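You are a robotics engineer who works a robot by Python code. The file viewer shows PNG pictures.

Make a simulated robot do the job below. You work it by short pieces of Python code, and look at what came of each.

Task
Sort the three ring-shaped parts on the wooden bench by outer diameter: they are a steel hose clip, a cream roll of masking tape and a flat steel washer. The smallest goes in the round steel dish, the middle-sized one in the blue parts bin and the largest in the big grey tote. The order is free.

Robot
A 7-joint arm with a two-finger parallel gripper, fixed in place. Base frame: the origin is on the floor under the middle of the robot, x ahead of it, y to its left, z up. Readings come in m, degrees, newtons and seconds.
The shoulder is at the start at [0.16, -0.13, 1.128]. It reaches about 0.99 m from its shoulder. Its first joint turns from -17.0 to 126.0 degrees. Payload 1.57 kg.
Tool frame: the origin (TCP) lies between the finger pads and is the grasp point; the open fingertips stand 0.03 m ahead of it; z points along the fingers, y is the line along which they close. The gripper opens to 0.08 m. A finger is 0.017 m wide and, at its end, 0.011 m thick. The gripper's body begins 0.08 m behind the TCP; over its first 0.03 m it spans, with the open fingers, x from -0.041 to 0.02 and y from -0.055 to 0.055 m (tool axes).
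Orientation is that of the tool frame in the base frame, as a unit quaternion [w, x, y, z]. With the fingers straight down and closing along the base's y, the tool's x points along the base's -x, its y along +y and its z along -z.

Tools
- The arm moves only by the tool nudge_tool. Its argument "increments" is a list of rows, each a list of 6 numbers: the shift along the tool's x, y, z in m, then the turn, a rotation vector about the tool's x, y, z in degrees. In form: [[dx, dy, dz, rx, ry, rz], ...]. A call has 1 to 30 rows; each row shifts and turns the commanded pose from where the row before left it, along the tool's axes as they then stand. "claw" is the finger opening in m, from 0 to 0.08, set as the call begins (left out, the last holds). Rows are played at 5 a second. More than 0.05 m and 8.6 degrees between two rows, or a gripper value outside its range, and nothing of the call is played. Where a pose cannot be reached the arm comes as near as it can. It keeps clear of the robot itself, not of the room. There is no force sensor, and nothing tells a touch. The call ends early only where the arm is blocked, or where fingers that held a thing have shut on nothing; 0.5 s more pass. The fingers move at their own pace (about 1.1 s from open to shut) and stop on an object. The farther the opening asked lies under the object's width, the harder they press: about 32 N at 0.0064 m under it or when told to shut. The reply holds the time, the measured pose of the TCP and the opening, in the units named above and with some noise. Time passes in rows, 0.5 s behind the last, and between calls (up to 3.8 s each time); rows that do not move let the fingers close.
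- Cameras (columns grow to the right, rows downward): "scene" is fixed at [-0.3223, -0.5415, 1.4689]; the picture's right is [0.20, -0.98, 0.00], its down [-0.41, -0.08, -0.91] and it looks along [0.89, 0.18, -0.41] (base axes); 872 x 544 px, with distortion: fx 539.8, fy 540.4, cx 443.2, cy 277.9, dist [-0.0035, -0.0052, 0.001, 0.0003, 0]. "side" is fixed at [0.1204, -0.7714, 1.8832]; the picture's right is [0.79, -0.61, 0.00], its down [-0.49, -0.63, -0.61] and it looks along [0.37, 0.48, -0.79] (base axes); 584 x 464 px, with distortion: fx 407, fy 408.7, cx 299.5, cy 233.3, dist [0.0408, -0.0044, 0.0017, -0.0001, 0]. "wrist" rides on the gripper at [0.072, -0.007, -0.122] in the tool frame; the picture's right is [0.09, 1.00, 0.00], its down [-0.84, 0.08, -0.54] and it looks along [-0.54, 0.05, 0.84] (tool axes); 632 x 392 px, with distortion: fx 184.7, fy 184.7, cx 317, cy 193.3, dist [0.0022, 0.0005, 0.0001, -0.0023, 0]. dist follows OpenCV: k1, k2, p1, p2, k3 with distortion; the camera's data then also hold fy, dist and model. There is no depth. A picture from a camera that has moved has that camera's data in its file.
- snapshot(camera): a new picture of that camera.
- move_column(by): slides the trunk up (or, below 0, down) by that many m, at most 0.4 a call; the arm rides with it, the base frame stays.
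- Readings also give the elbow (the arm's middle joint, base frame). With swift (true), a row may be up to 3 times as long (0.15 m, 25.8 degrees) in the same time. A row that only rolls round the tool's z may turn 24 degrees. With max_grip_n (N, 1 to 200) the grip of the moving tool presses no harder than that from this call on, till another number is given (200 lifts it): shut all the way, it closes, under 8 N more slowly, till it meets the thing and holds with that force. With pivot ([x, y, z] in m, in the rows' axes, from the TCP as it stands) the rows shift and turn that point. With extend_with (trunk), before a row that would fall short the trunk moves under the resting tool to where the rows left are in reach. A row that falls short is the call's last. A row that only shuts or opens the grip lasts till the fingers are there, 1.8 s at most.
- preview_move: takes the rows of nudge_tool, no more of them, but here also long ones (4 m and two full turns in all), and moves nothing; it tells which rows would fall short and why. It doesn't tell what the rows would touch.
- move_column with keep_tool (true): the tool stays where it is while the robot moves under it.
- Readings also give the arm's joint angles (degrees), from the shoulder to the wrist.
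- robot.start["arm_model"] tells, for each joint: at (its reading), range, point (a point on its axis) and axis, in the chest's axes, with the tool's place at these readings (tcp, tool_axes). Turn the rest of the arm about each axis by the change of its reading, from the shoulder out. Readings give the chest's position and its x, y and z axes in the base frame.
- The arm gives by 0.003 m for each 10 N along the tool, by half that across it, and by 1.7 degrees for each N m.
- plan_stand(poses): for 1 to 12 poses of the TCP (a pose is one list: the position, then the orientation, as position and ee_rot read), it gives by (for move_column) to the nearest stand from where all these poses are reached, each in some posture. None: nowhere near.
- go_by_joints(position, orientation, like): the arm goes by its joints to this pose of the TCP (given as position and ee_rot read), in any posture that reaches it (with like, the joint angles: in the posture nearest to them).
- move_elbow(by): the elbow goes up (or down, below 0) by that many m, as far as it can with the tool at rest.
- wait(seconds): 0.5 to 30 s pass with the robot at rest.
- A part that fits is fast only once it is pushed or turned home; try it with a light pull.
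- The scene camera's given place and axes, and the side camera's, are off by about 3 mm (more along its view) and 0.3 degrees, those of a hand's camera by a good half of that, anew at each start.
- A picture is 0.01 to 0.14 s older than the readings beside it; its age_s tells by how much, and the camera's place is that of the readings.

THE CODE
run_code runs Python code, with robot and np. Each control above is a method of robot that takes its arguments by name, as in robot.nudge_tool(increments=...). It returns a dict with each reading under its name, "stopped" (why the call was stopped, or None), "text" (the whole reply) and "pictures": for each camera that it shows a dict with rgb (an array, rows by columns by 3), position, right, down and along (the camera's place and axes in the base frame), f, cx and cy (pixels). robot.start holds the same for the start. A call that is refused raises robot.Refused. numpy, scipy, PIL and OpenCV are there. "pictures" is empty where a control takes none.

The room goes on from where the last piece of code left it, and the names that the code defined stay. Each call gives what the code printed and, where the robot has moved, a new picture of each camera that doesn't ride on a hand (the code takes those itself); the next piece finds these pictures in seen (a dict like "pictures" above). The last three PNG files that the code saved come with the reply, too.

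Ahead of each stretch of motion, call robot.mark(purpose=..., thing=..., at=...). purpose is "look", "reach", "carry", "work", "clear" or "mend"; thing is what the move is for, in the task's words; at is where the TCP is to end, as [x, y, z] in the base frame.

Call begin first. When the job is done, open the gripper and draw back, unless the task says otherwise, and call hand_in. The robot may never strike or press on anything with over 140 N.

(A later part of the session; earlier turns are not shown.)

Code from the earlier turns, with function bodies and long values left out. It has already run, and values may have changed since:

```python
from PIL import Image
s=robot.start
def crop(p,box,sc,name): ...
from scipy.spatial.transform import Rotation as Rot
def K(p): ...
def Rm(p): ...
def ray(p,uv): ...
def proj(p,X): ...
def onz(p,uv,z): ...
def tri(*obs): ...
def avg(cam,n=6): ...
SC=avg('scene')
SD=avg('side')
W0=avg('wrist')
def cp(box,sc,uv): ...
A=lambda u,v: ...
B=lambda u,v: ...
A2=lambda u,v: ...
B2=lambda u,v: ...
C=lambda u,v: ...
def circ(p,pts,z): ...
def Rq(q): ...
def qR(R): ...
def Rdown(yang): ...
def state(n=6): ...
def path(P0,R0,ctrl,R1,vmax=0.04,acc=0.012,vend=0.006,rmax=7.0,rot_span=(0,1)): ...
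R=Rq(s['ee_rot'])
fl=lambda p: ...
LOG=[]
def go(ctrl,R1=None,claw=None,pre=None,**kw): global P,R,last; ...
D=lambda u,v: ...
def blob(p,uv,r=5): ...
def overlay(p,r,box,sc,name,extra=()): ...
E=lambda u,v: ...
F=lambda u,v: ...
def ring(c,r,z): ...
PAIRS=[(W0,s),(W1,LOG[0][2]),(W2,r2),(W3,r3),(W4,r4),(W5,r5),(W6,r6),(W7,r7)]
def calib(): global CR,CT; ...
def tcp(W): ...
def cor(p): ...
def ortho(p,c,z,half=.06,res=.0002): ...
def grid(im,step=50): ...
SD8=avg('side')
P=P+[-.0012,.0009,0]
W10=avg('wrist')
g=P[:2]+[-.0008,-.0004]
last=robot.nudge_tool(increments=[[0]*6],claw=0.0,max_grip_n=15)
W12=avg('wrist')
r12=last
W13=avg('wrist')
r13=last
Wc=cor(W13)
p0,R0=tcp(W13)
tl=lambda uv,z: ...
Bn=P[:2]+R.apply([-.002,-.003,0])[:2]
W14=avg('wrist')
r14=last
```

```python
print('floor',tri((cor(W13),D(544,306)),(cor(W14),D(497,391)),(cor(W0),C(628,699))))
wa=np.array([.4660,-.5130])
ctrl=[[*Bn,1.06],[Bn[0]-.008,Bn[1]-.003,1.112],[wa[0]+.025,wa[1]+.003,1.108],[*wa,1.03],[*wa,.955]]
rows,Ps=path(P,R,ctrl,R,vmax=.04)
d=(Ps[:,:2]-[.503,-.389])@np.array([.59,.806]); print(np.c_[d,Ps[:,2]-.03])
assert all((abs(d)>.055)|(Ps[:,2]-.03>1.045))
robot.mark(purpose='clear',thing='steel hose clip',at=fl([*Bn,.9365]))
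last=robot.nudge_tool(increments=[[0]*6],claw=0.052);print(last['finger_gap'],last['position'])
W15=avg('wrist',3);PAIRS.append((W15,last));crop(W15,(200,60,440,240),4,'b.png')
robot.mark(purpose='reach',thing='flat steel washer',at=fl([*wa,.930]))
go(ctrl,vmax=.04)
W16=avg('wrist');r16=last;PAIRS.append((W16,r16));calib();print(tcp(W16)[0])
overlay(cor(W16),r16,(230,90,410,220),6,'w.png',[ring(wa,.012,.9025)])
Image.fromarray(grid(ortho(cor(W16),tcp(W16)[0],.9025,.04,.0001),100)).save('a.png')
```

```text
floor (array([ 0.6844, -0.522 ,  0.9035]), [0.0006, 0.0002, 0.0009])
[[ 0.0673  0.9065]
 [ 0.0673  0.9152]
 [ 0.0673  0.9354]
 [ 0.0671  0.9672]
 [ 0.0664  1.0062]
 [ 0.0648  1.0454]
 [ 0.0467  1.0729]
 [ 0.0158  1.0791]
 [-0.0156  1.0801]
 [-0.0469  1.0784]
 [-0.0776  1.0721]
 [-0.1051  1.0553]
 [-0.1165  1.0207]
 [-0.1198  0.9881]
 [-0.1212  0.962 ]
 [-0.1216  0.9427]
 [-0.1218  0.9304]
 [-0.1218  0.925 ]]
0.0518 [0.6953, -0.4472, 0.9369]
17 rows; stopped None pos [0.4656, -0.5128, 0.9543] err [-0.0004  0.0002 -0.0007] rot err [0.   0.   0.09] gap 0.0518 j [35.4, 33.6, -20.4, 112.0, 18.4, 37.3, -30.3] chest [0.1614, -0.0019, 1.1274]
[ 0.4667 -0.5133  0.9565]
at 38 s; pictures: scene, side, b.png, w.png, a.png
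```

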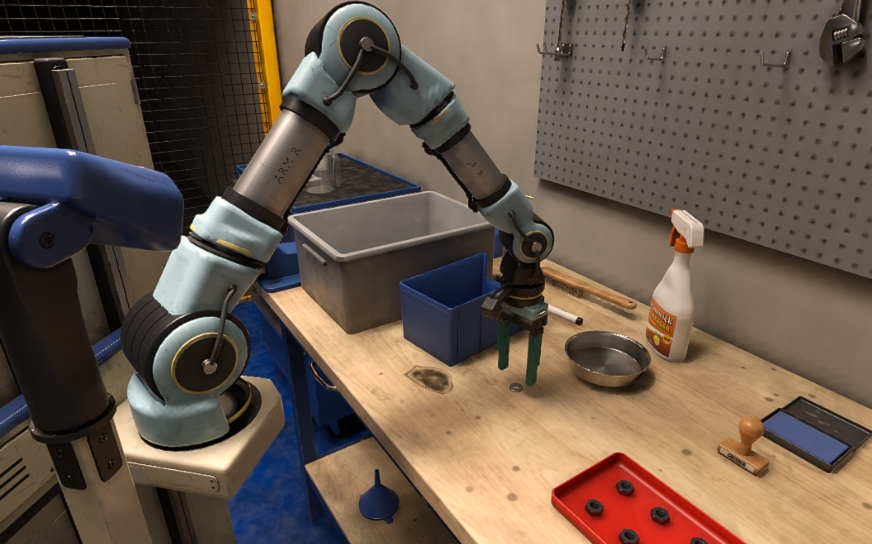

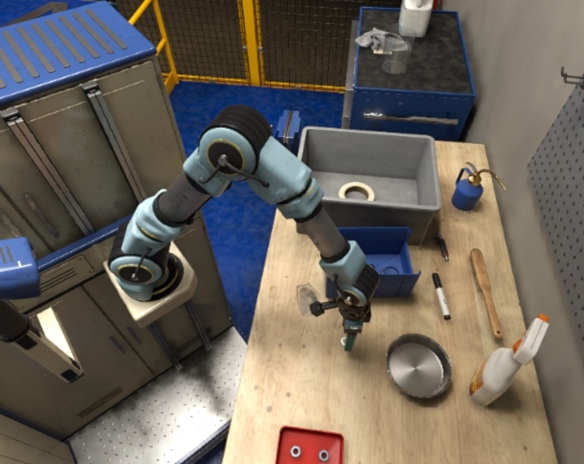

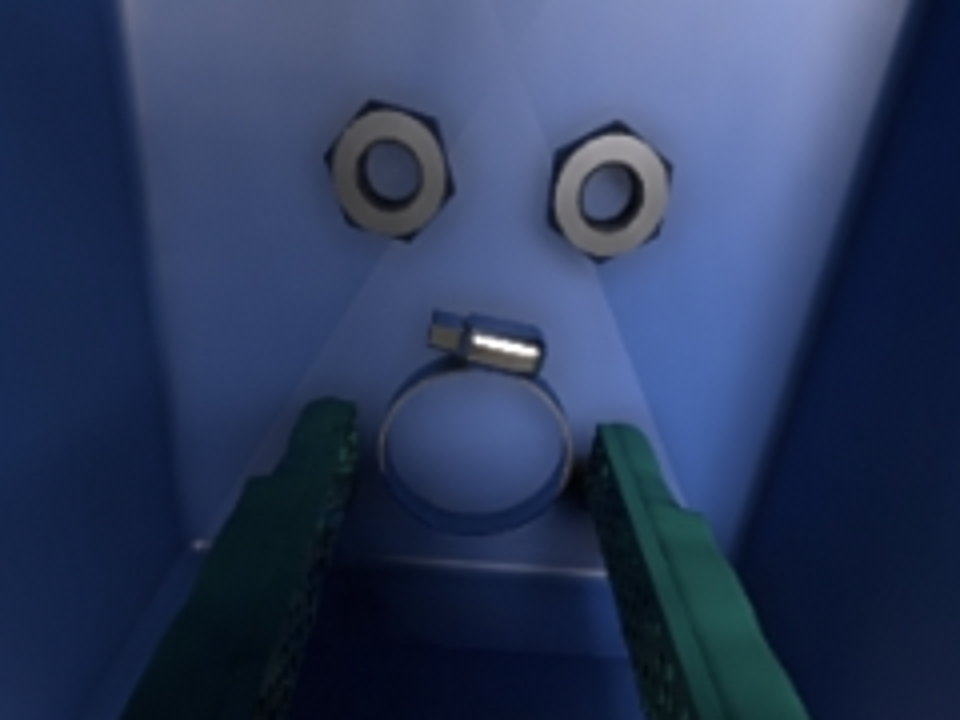

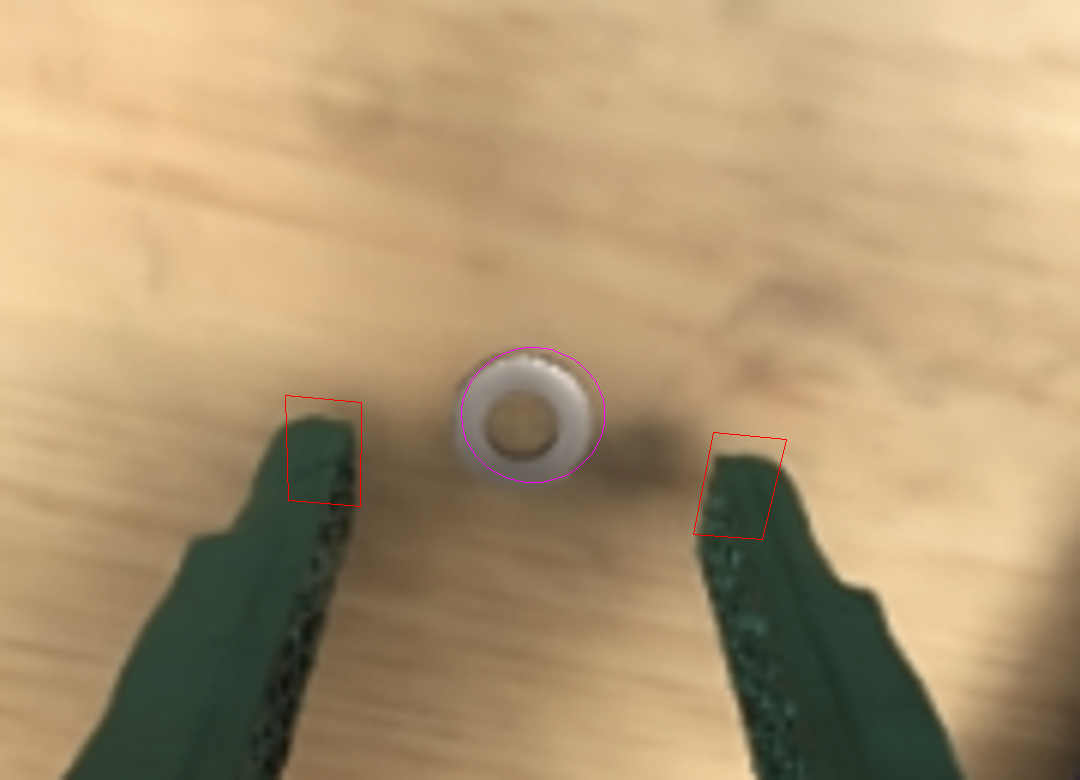

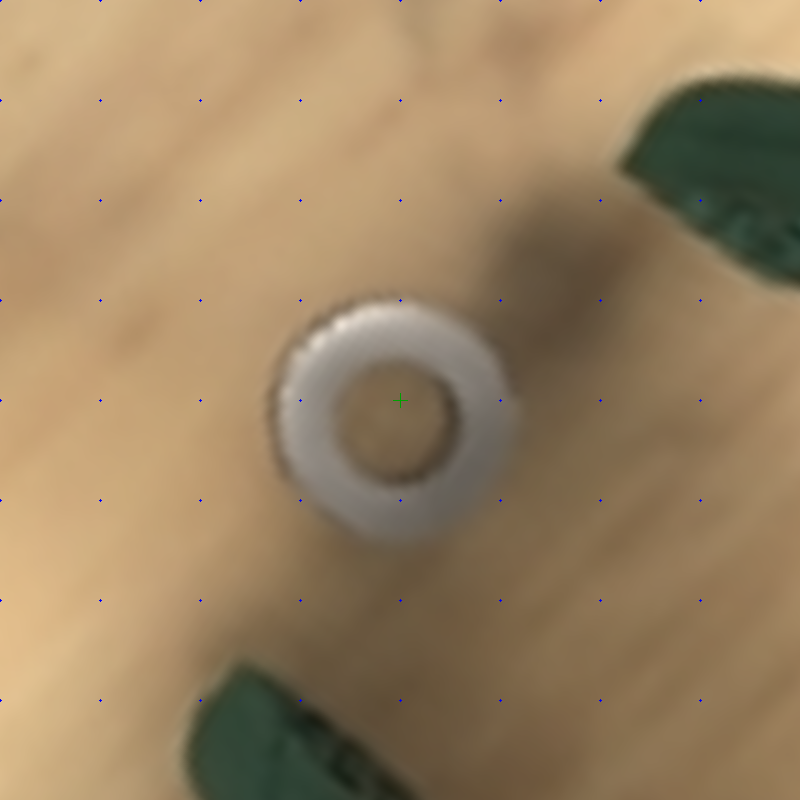

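```python
g=P[:2]+[-.0007,-.0017]
go([[*g,.943],[*g,.9295]],claw=0.038,vmax=.010)
W17=avg('wrist');r17=last;PAIRS.append((W17,r17));calib();print(tcp(W17)[0])
overlay(cor(W17),r17,(260,130,380,215),9,'w.png')
SC17=avg('scene');crop(SC17,(475,340,565,410),12,'a.png')
am=s['arm_model']
def fk(r):
    X=np.array(am['tcp']);dq=np.radians(np.array(r['joint angles'])-am['at'])
    for i in range(6,-1,-1):
        p=np.array(am['point'][i]);a=np.array(am['axis'][i]);X=p+Rot.from_rotvec(a/np.linalg.norm(a)*dq[i]).apply(X-p)
    return np.array(r['chest position'])+np.array(r['chest axes']).T@X
for Pc,_,r in LOG: print(Pc,fk(r)-Pc,r['chest axes'][2])
```

```text
4 rows; stopped None pos [0.465, -0.5156, 0.9299] err [-0.0003 -0.0009  0.0004] rot err [0.   0.36 0.09] gap 0.0398 j [36.8, 36.5, -18.9, 112.0, 19.6, 34.7, -31.5] chest [0.1614, -0.0018, 1.1275]
[ 0.4651 -0.5156  0.93  ]
[ 0.3467 -0.3971  0.995 ] [-0.0007  0.0016  0.0017] [0.0013, -0.0014, 1.0]
[ 0.3452 -0.3984  0.935 ] [-0.0031  0.0009  0.0186] [0.0006, -0.0002, 1.0]
[ 0.3452 -0.3984  0.98  ] [-0.0028  0.0014  0.0007] [0.0014, -0.0014, 1.0]
[ 0.3442 -0.4191  0.966 ] [-0.0026  0.0016  0.0011] [0.0014, -0.0015, 1.0]
[ 0.3442 -0.4191  0.935 ] [-0.0029  0.0016  0.0001] [0.0014, -0.0015, 1.0]
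[ 0.778 -0.213  0.941] [-0.0032  0.0004  0.0008] [0.0018, -0.0012, 1.0]
[ 0.255 -0.54   0.965] [-0.0009  0.0003  0.0005] [0.0013, -0.0017, 1.0]
[ 0.2542 -0.5404  0.932 ] [-0.0021  0.0001  0.0005] [0.0013, -0.0017, 1.0]
[ 0.696 -0.443  1.06 ] [-0.0012 -0.0006  0.001 ] [0.0016, -0.0014, 1.0]
[ 0.6958 -0.4466  0.9365] [-0.0015 -0.0005  0.0017] [0.0016, -0.0015, 1.0]
[ 0.466 -0.513  0.955] [-0.0012  0.0002  0.002 ] [0.0015, -0.0016, 1.0]
[ 0.4653 -0.5147  0.9295] [-0.0011  0.0004  0.0018] [0.0014, -0.0015, 1.0]
at 39 s; pictures: scene, side, w.png, a.png
```

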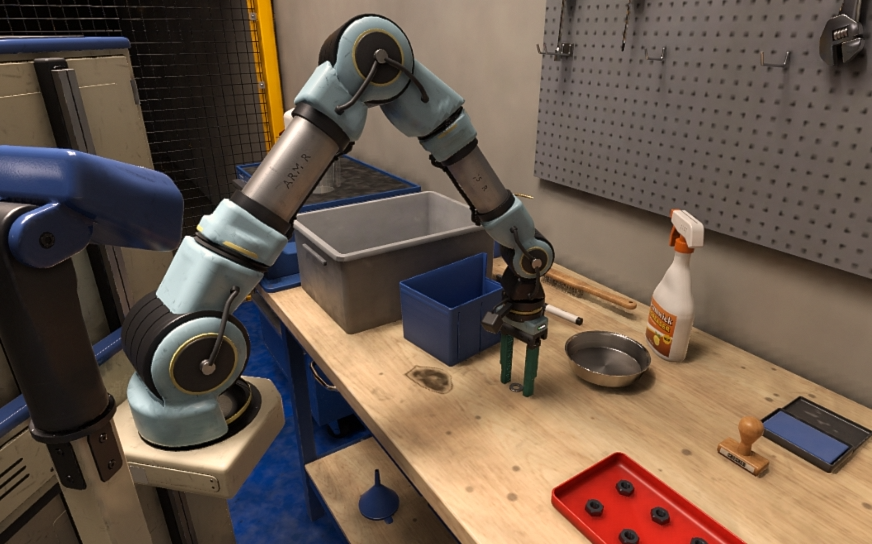

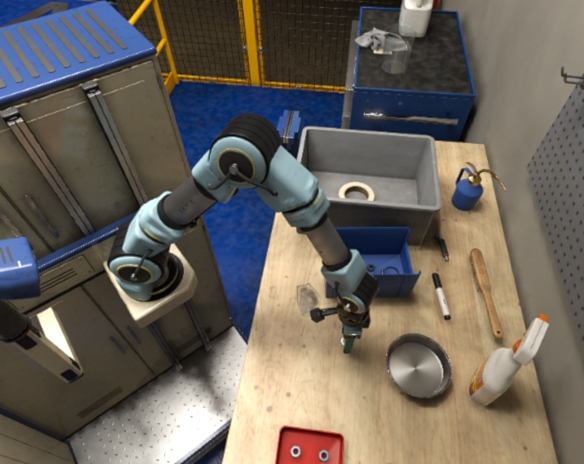

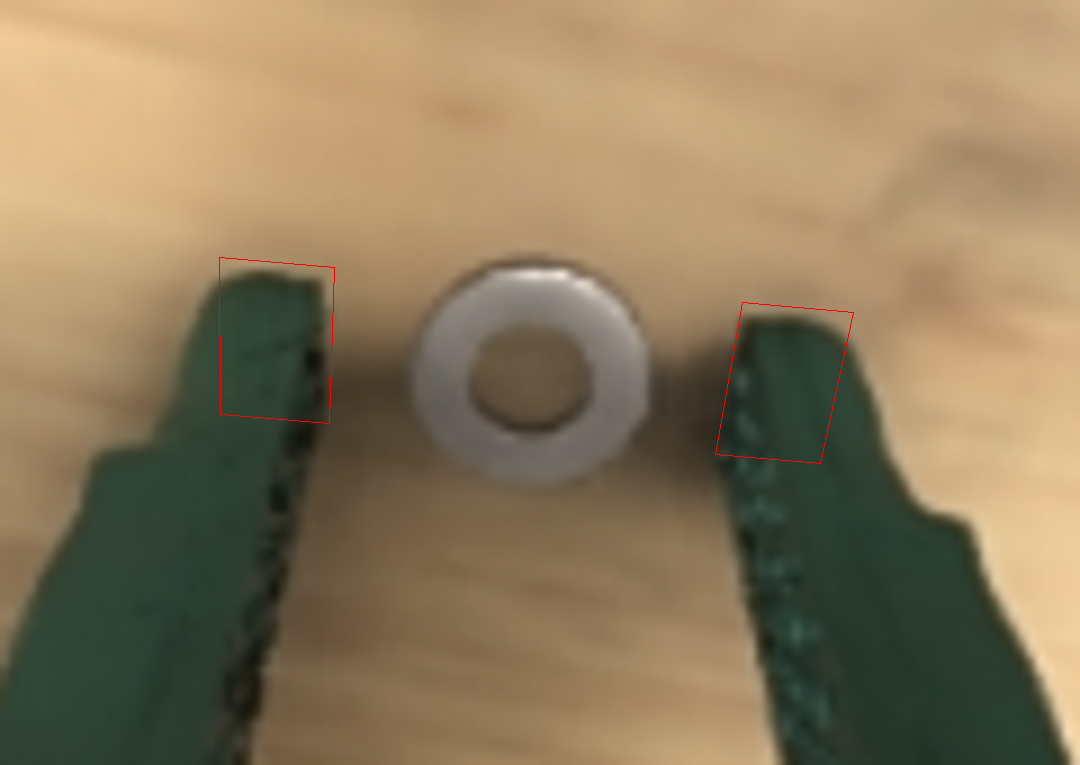

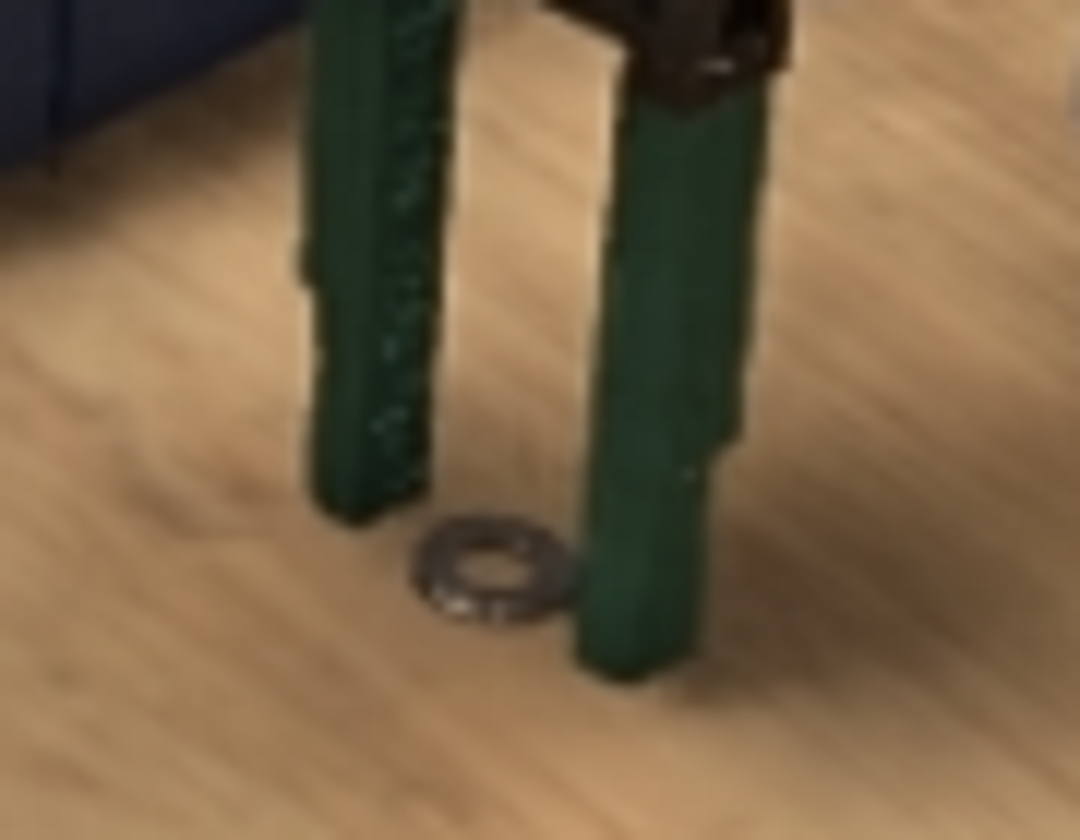

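```python
last=robot.nudge_tool(increments=[[0]*6],claw=0.0,max_grip_n=15);print(last['text'])
W18=avg('wrist');r18=last
crop(W18,(260,130,380,215),9,'w.png')
SC18=avg('scene');crop(SC18,(475,340,565,410),12,'a.png')
```

```text
t: 40.4
position: [0.465, -0.5155, 0.9299]
ee_rot: [-0.001, 0.317, 0.948, 0.0]
finger_gap: 0.0227
joint angles: [37.0, 36.4, -18.8, 112.1, 19.6, 34.6, -31.6]
elbow: [0.3679, -0.3023, 1.4315]
joints allow a turn about the tool's z of: [240.0, -210.0]
trunk travel left (down, up): [-0.703, 0.087]
chest position: [0.1614, -0.0019, 1.1274]
chest axes: [[1.0, 0.0, -0.0015], [0.0, 1.0, 0.0016], [0.0015, -0.0016, 1.0]]
at 40 s; pictures: scene, side, w.png, a.png
```

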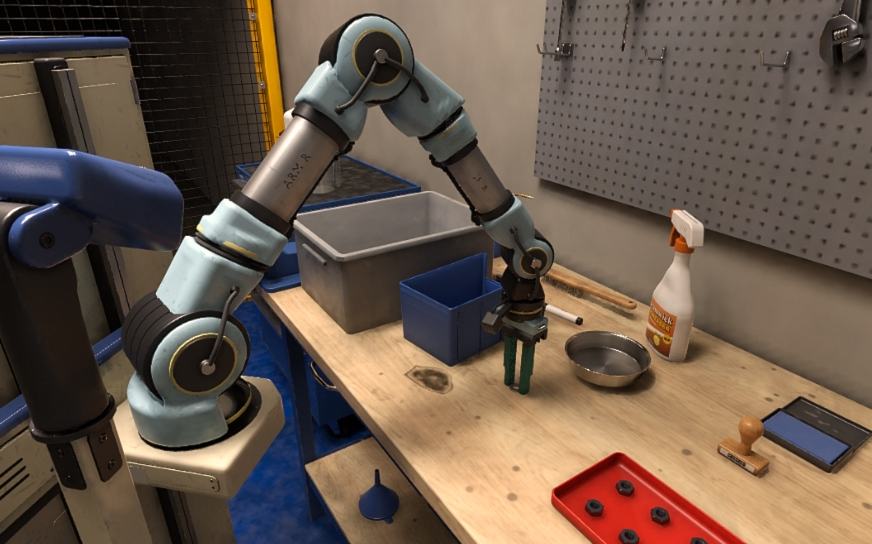

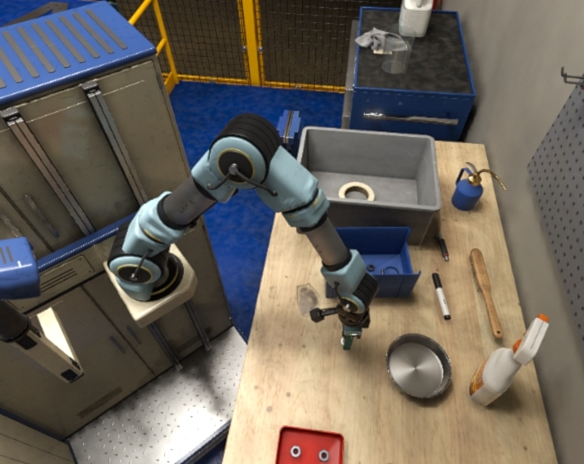

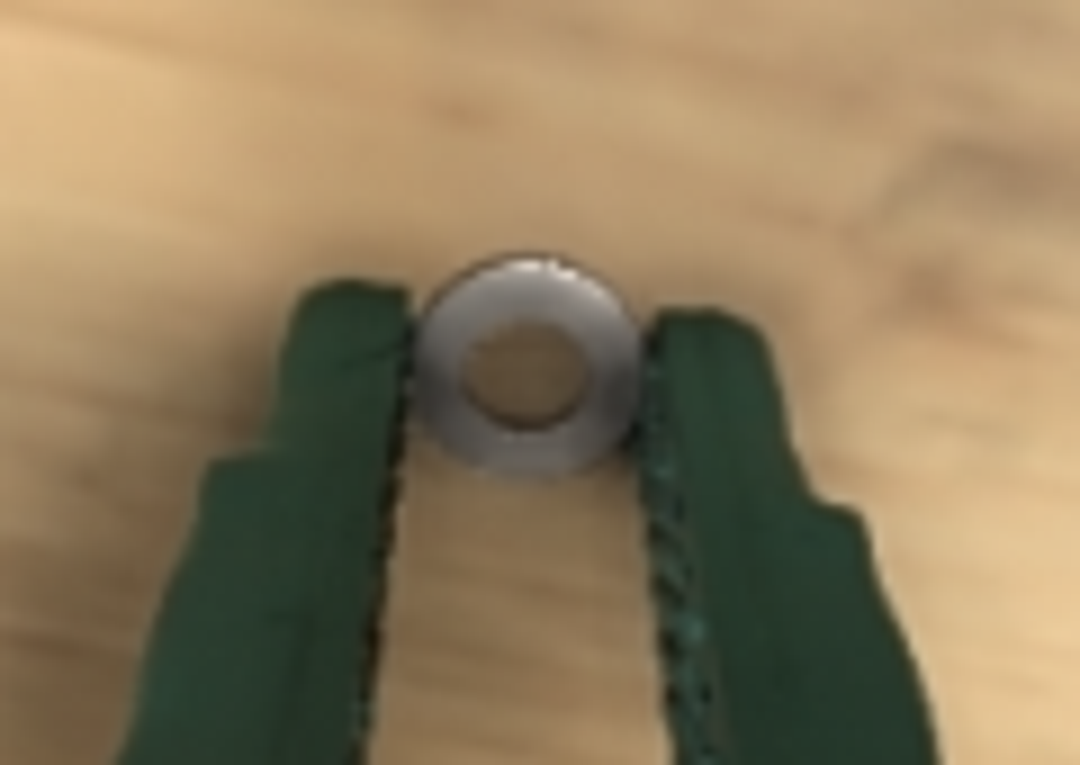

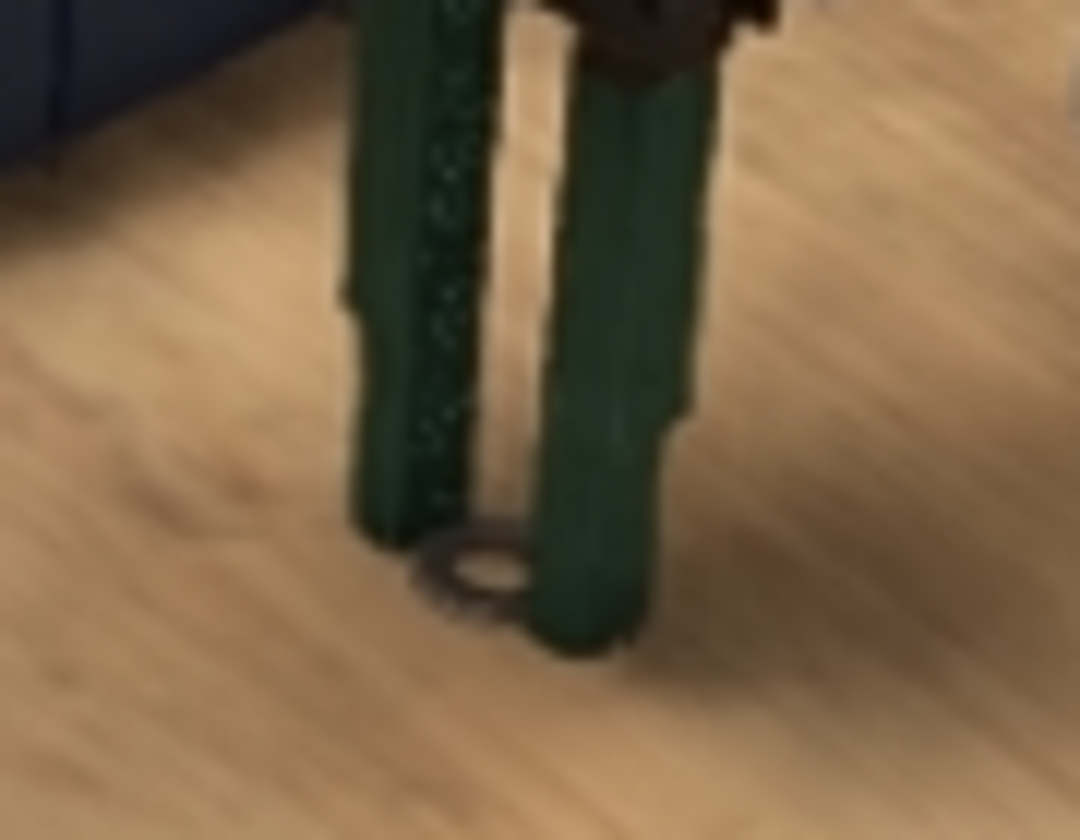

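```python
c=[.550,-.667]
SD18=avg('side')
views=[cor(W0),cor(W13),cor(W16),cor(W10),SC18,SD18]
ims=[grid(ortho(p,c,.905,.09,.0004),25) for p in views]
Image.fromarray(np.vstack([np.hstack(ims[:3]),np.hstack(ims[3:])])).save('a.png')
crop(W16,(0,0,632,392),2,'w.png')
print('spray',tri((SC,(675,212)),(SD,(543,317))),tri((SC,(683,250)),(SD,(520,352))))
```

```text
spray (array([ 0.7022, -0.7742,  1.1661]), [0.0007, 0.0007]) (array([ 0.6448, -0.7879,  1.1134]), [0.0023, 0.0023])
at 40 s; pictures: a.png, w.png
```

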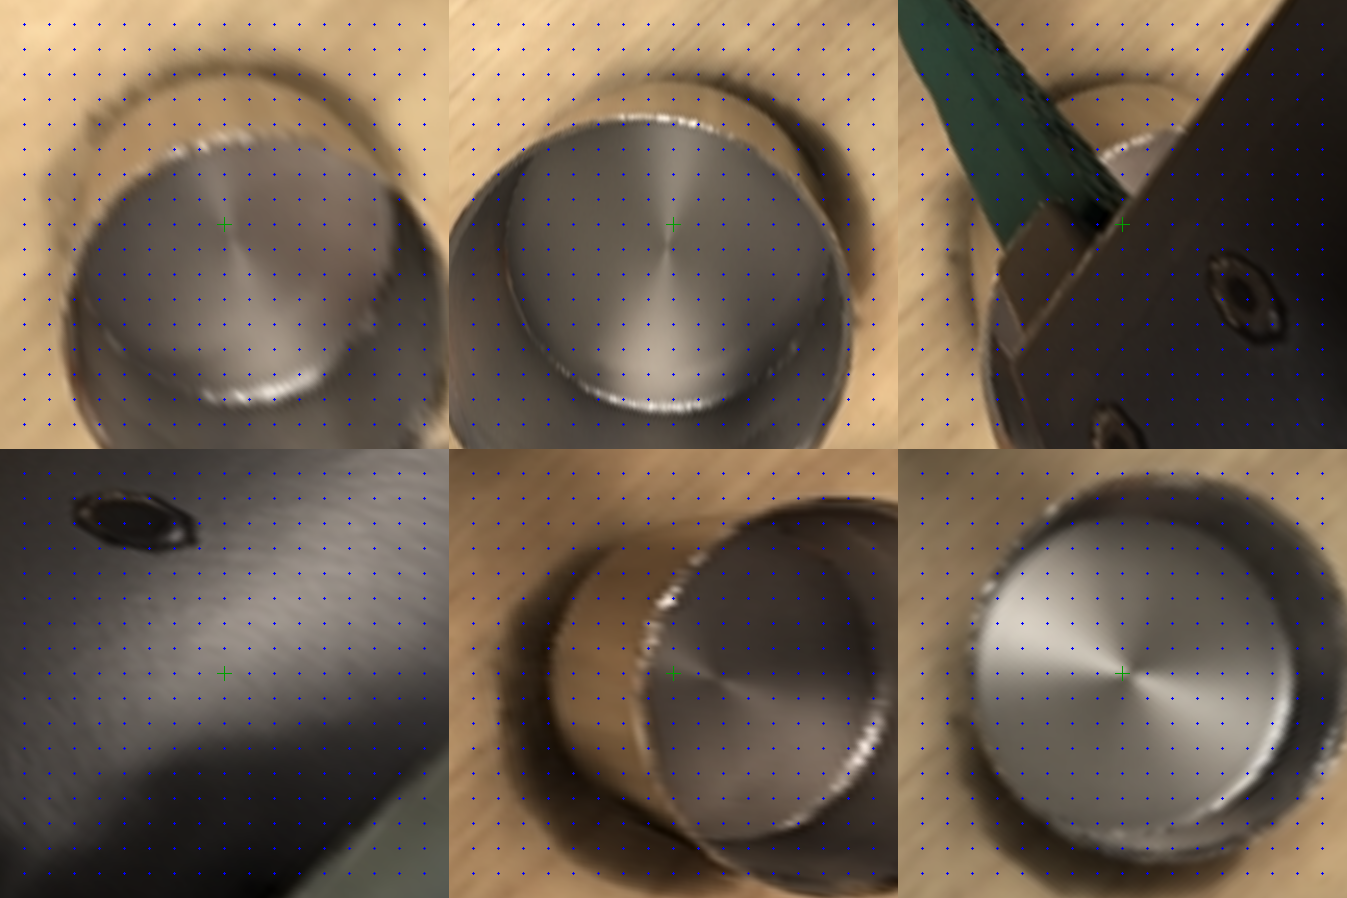

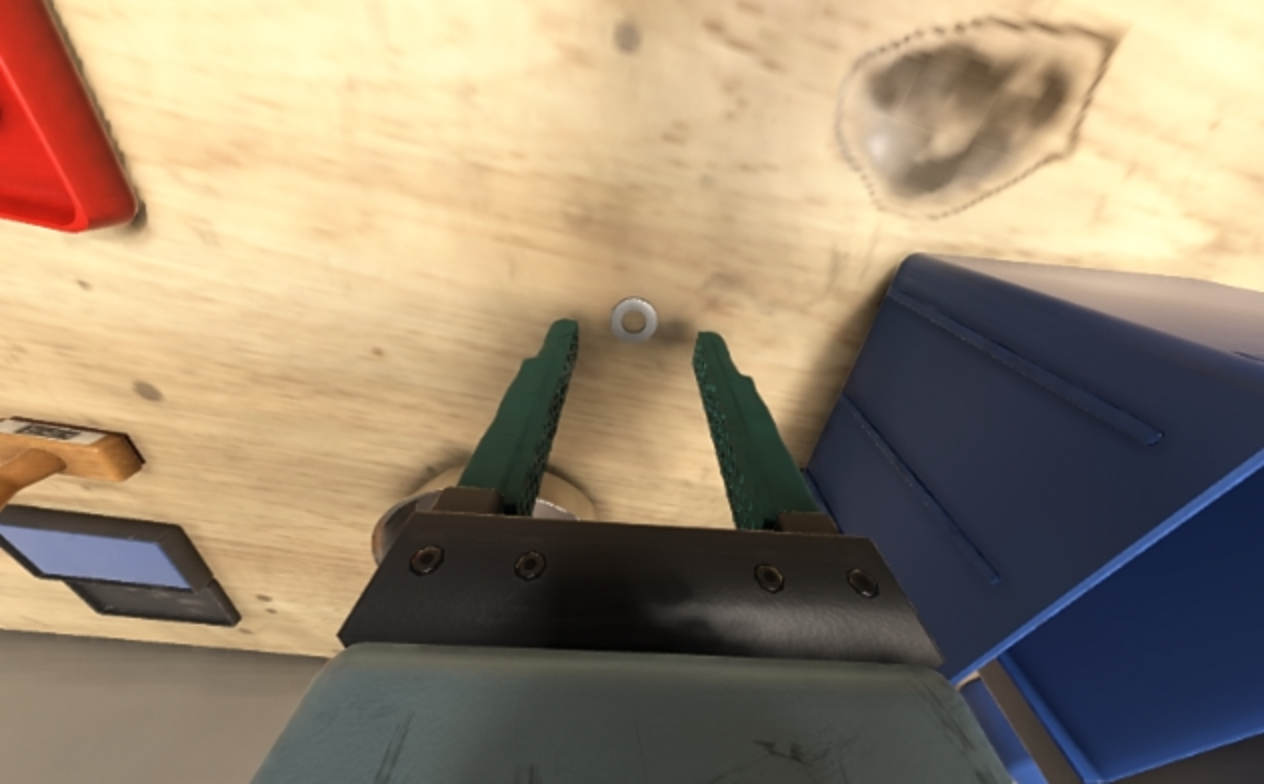

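```python
Dn=np.array([.541,-.660])
robot.mark(purpose='carry',thing='flat steel washer',at=fl([*Dn,.944]))
go([[*g,.975],[g[0]+.005,g[1]-.01,1.01],[Dn[0]-.004,Dn[1]+.008,1.012],[*Dn,.985],[*Dn,.949]],vmax=.028,acc=.008)
W19=avg('wrist');r19=last;PAIRS.append((W19,r19));calib();print(tcp(W19)[0])
crop(W19,(200,70,440,270),5,'w.png')
SC19=avg('scene');crop(SC19,(550,300,670,400),9,'a.png')
```

```text
14 rows; stopped None pos [0.5413, -0.6596, 0.95] err [0.0003 0.0004 0.001 ] rot err [-0.07  0.14  0.2 ] gap 0.0226 j [43.1, 52.4, -19.8, 74.5, 18.8, 56.3, -29.1] chest [0.1615, -0.0021, 1.1276]
[ 0.5414 -0.6591  0.9495]
at 44 s; pictures: scene, side, w.png, a.png
```

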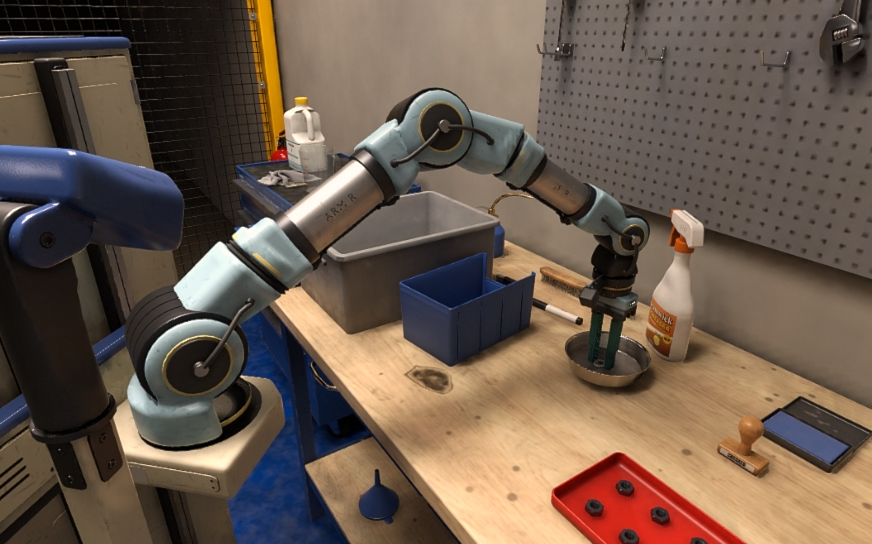

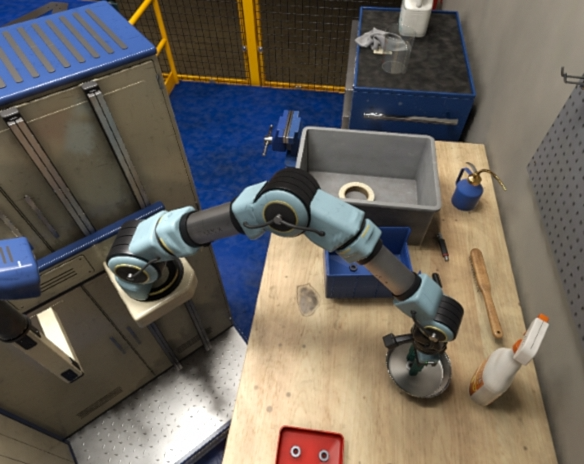

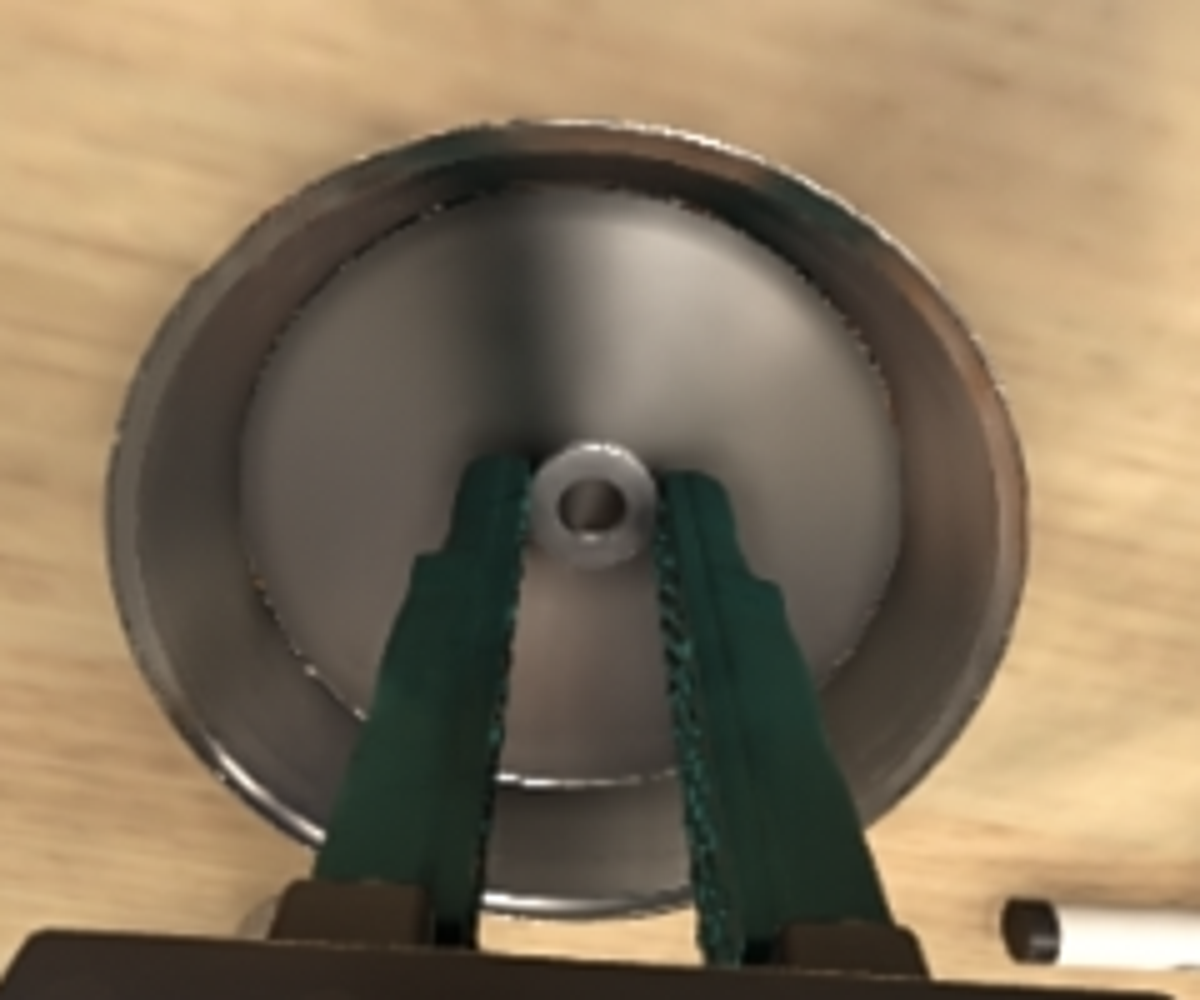

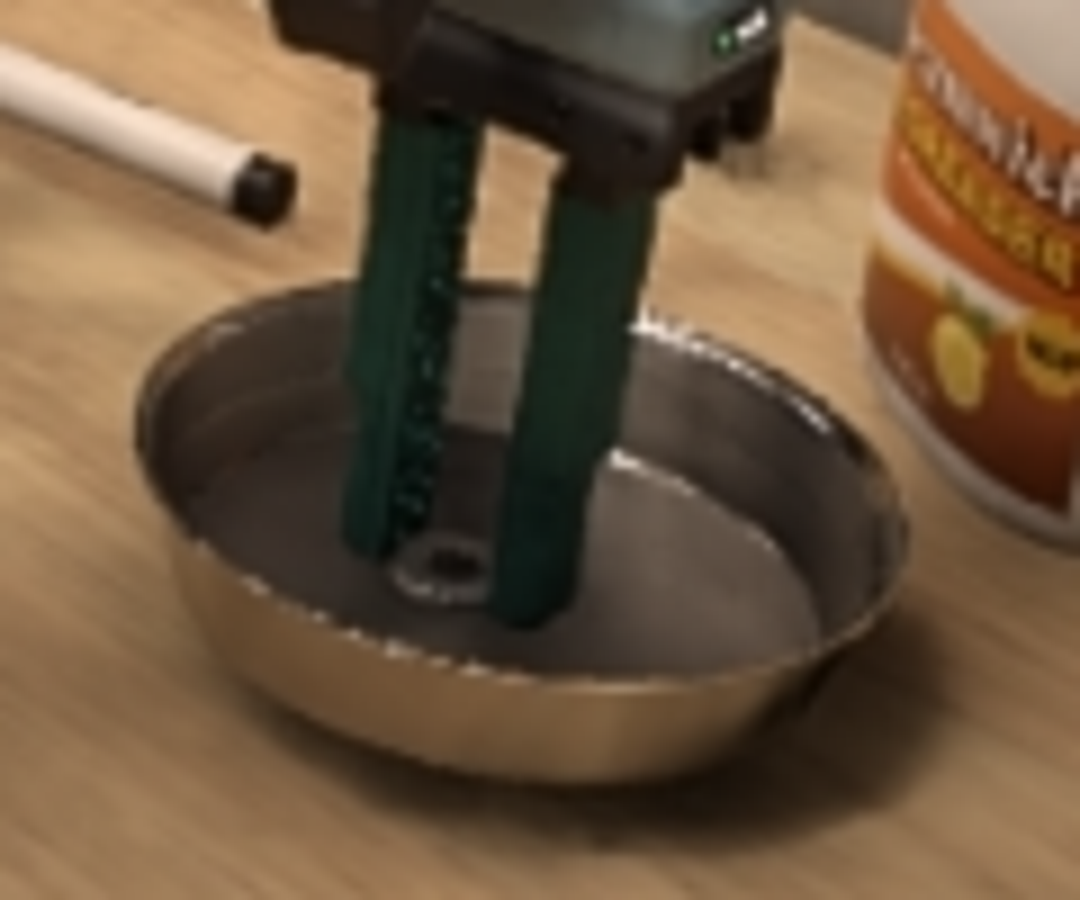

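```python
G=lambda u,v:cp((200,70),5,(u,v))
p19=[G(*q) for q in [(435,210),(345,265),(255,390),(257,582),(310,671),(560,783),(650,780),(878,600),(895,405),(850,322),(680,203)]]
p13=[proj(cor(W13),[.550+(u-449-224.5)*.0004,-.667-(v-224.5)*.0004,.905])[0] for u,v in [(509,275),(548,362),(610,399),(665,408),(720,398),(795,345),(513,195)]]
for z in (.908,.911,.913,.915,.918): print(z,circ(cor(W19),p19,z),circ(cor(W13),p13,z))
```

```text
0.908 (array([ 0.5513, -0.6699,  0.0648]), np.float64(0.0008)) (array([ 0.5477, -0.6734,  0.0637]), np.float64(0.0011))
0.911 (array([ 0.5499, -0.6691,  0.0636]), np.float64(0.0008)) (array([ 0.5487, -0.6704,  0.063 ]), np.float64(0.0011))
0.913 (array([ 0.549 , -0.6685,  0.0628]), np.float64(0.0007)) (array([ 0.5493, -0.6685,  0.0625]), np.float64(0.0011))
0.915 (array([ 0.5482, -0.6679,  0.062 ]), np.float64(0.0007)) (array([ 0.5499, -0.6665,  0.062 ]), np.float64(0.0011))
0.918 (array([ 0.5468, -0.667 ,  0.0608]), np.float64(0.0007)) (array([ 0.5509, -0.6636,  0.0613]), np.float64(0.0011))
at 44 s; pictures: none, as the robot has not moved
```

```python
go([[*Dn,.9440]],vmax=.004)
robot.mark(purpose='clear',thing='flat steel washer',at=[.50,-.56,1.17])
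last=robot.nudge_tool(increments=[[0]*6],claw=0.042);print(last['finger_gap'])
W20=avg('wrist',3);crop(W20,(200,70,440,270),4,'b.png')
go([[*Dn,1.06],[.50,-.56,1.17]],claw=0.08,vmax=.035)
W21=avg('wrist');crop(W21,(0,0,632,392),2,'w.png')
SD21=avg('side');SC21=avg('scene')
box=(270,110,560,420)
im=np.hstack([np.array(Image.fromarray(p['rgb']).crop(box).resize((870,930),Image.BICUBIC)) for p in (SD,SD21)]);Image.fromarray(im).save('a.png')
```

```text
2 rows; stopped None pos [0.5417, -0.6609, 0.9442] err [ 0.0007 -0.0009  0.0002] rot err [-0.07  0.14  0.2 ] gap 0.0226 j [43.2, 52.9, -19.6, 74.5, 18.9, 55.8, -29.1] chest [0.1615, -0.0021, 1.1275]
0.0416
11 rows; stopped None pos [0.5001, -0.5596, 1.1701] err [0.0001 0.0004 0.0001] rot err [ 0.33 -0.11 -0.02] gap 0.08 j [33.5, 25.1, -25.4, 86.5, 10.9, 70.6, -23.4] chest [0.1614, -0.0019, 1.1272]
at 48 s; pictures: scene, side, b.png, w.png, a.png
```

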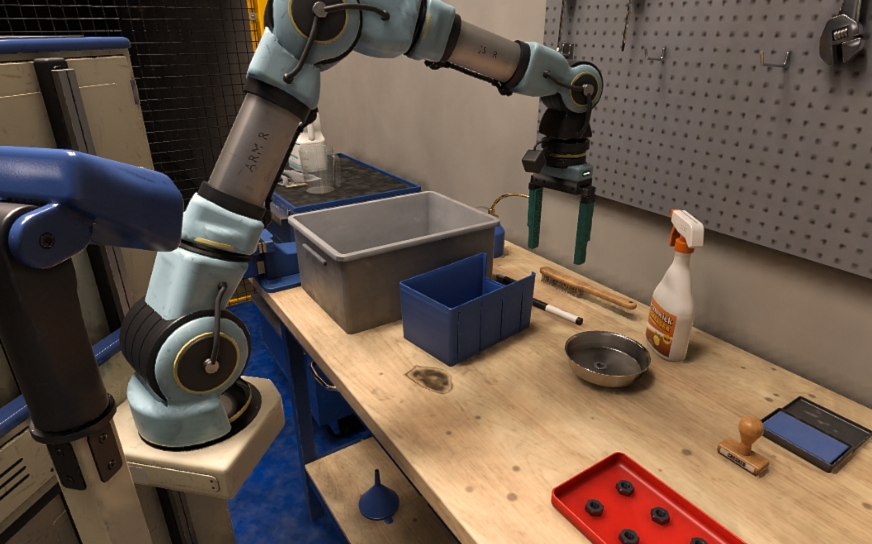

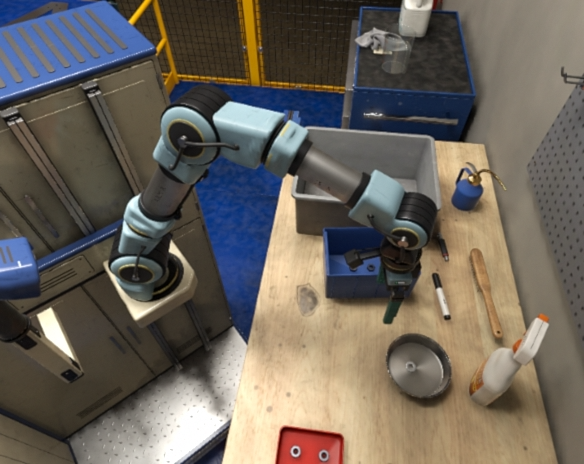

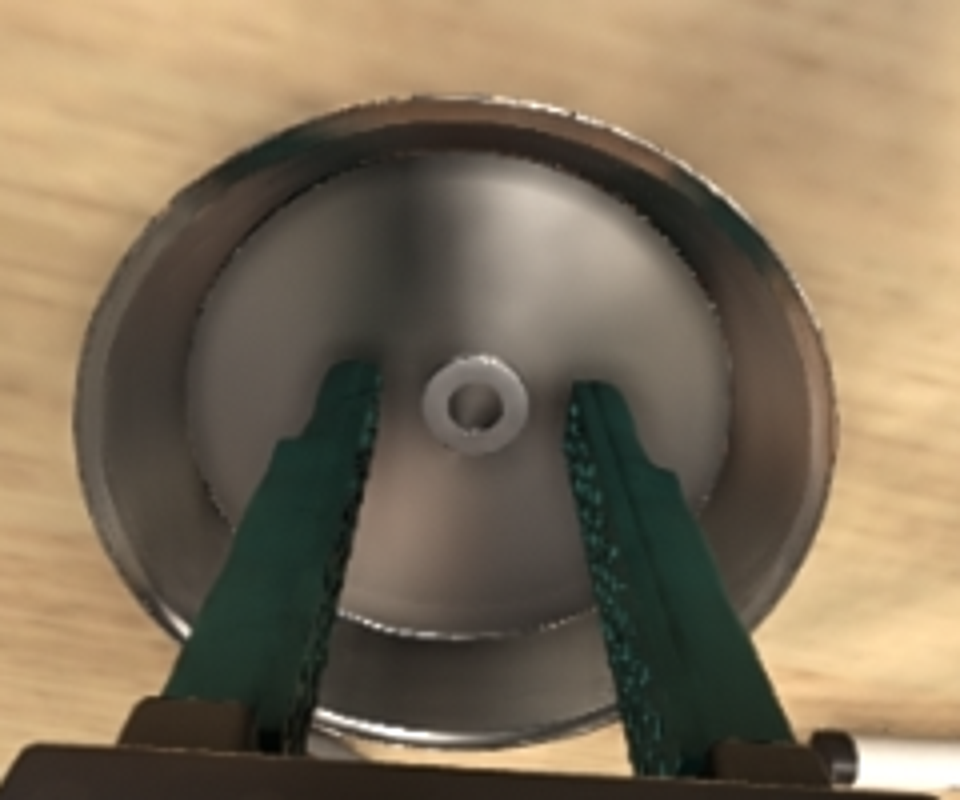

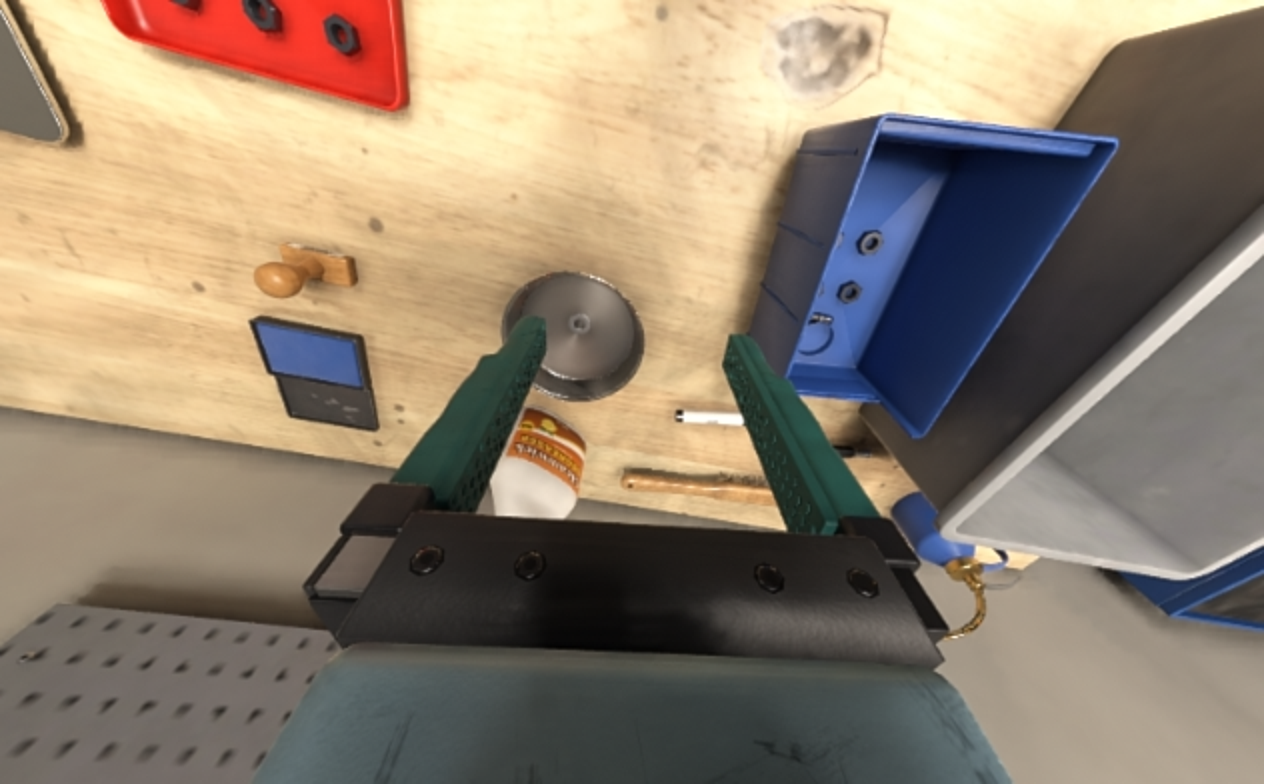

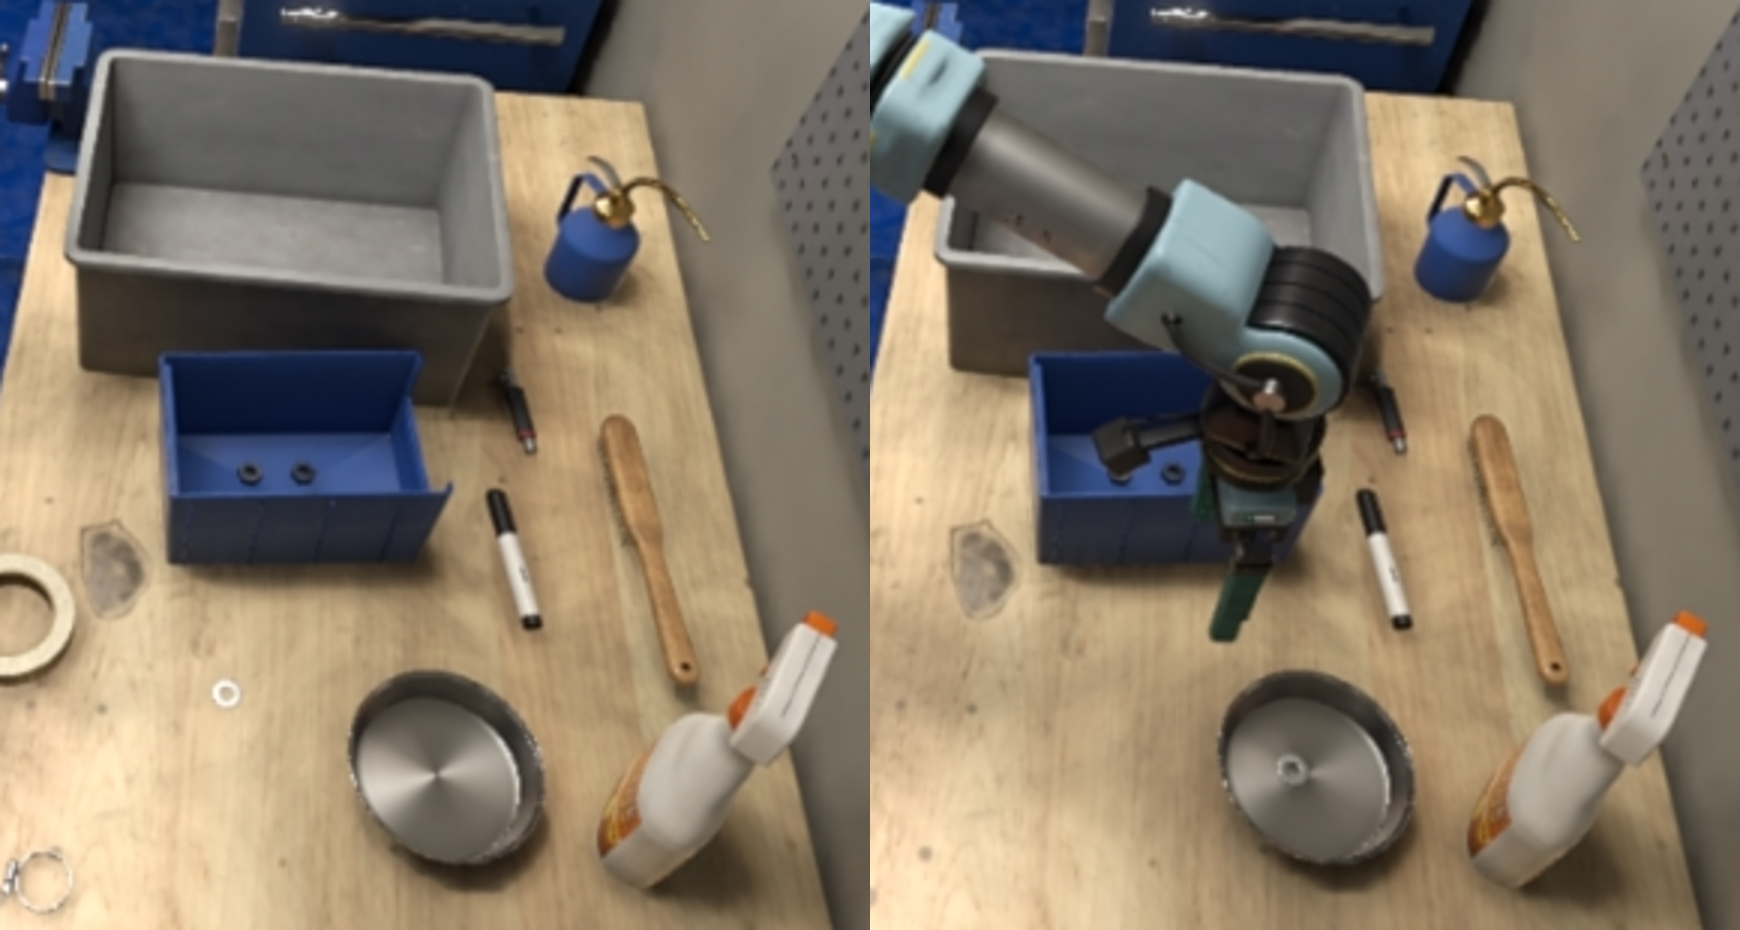

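Request:
hand_in()

```text
Handed in.
```

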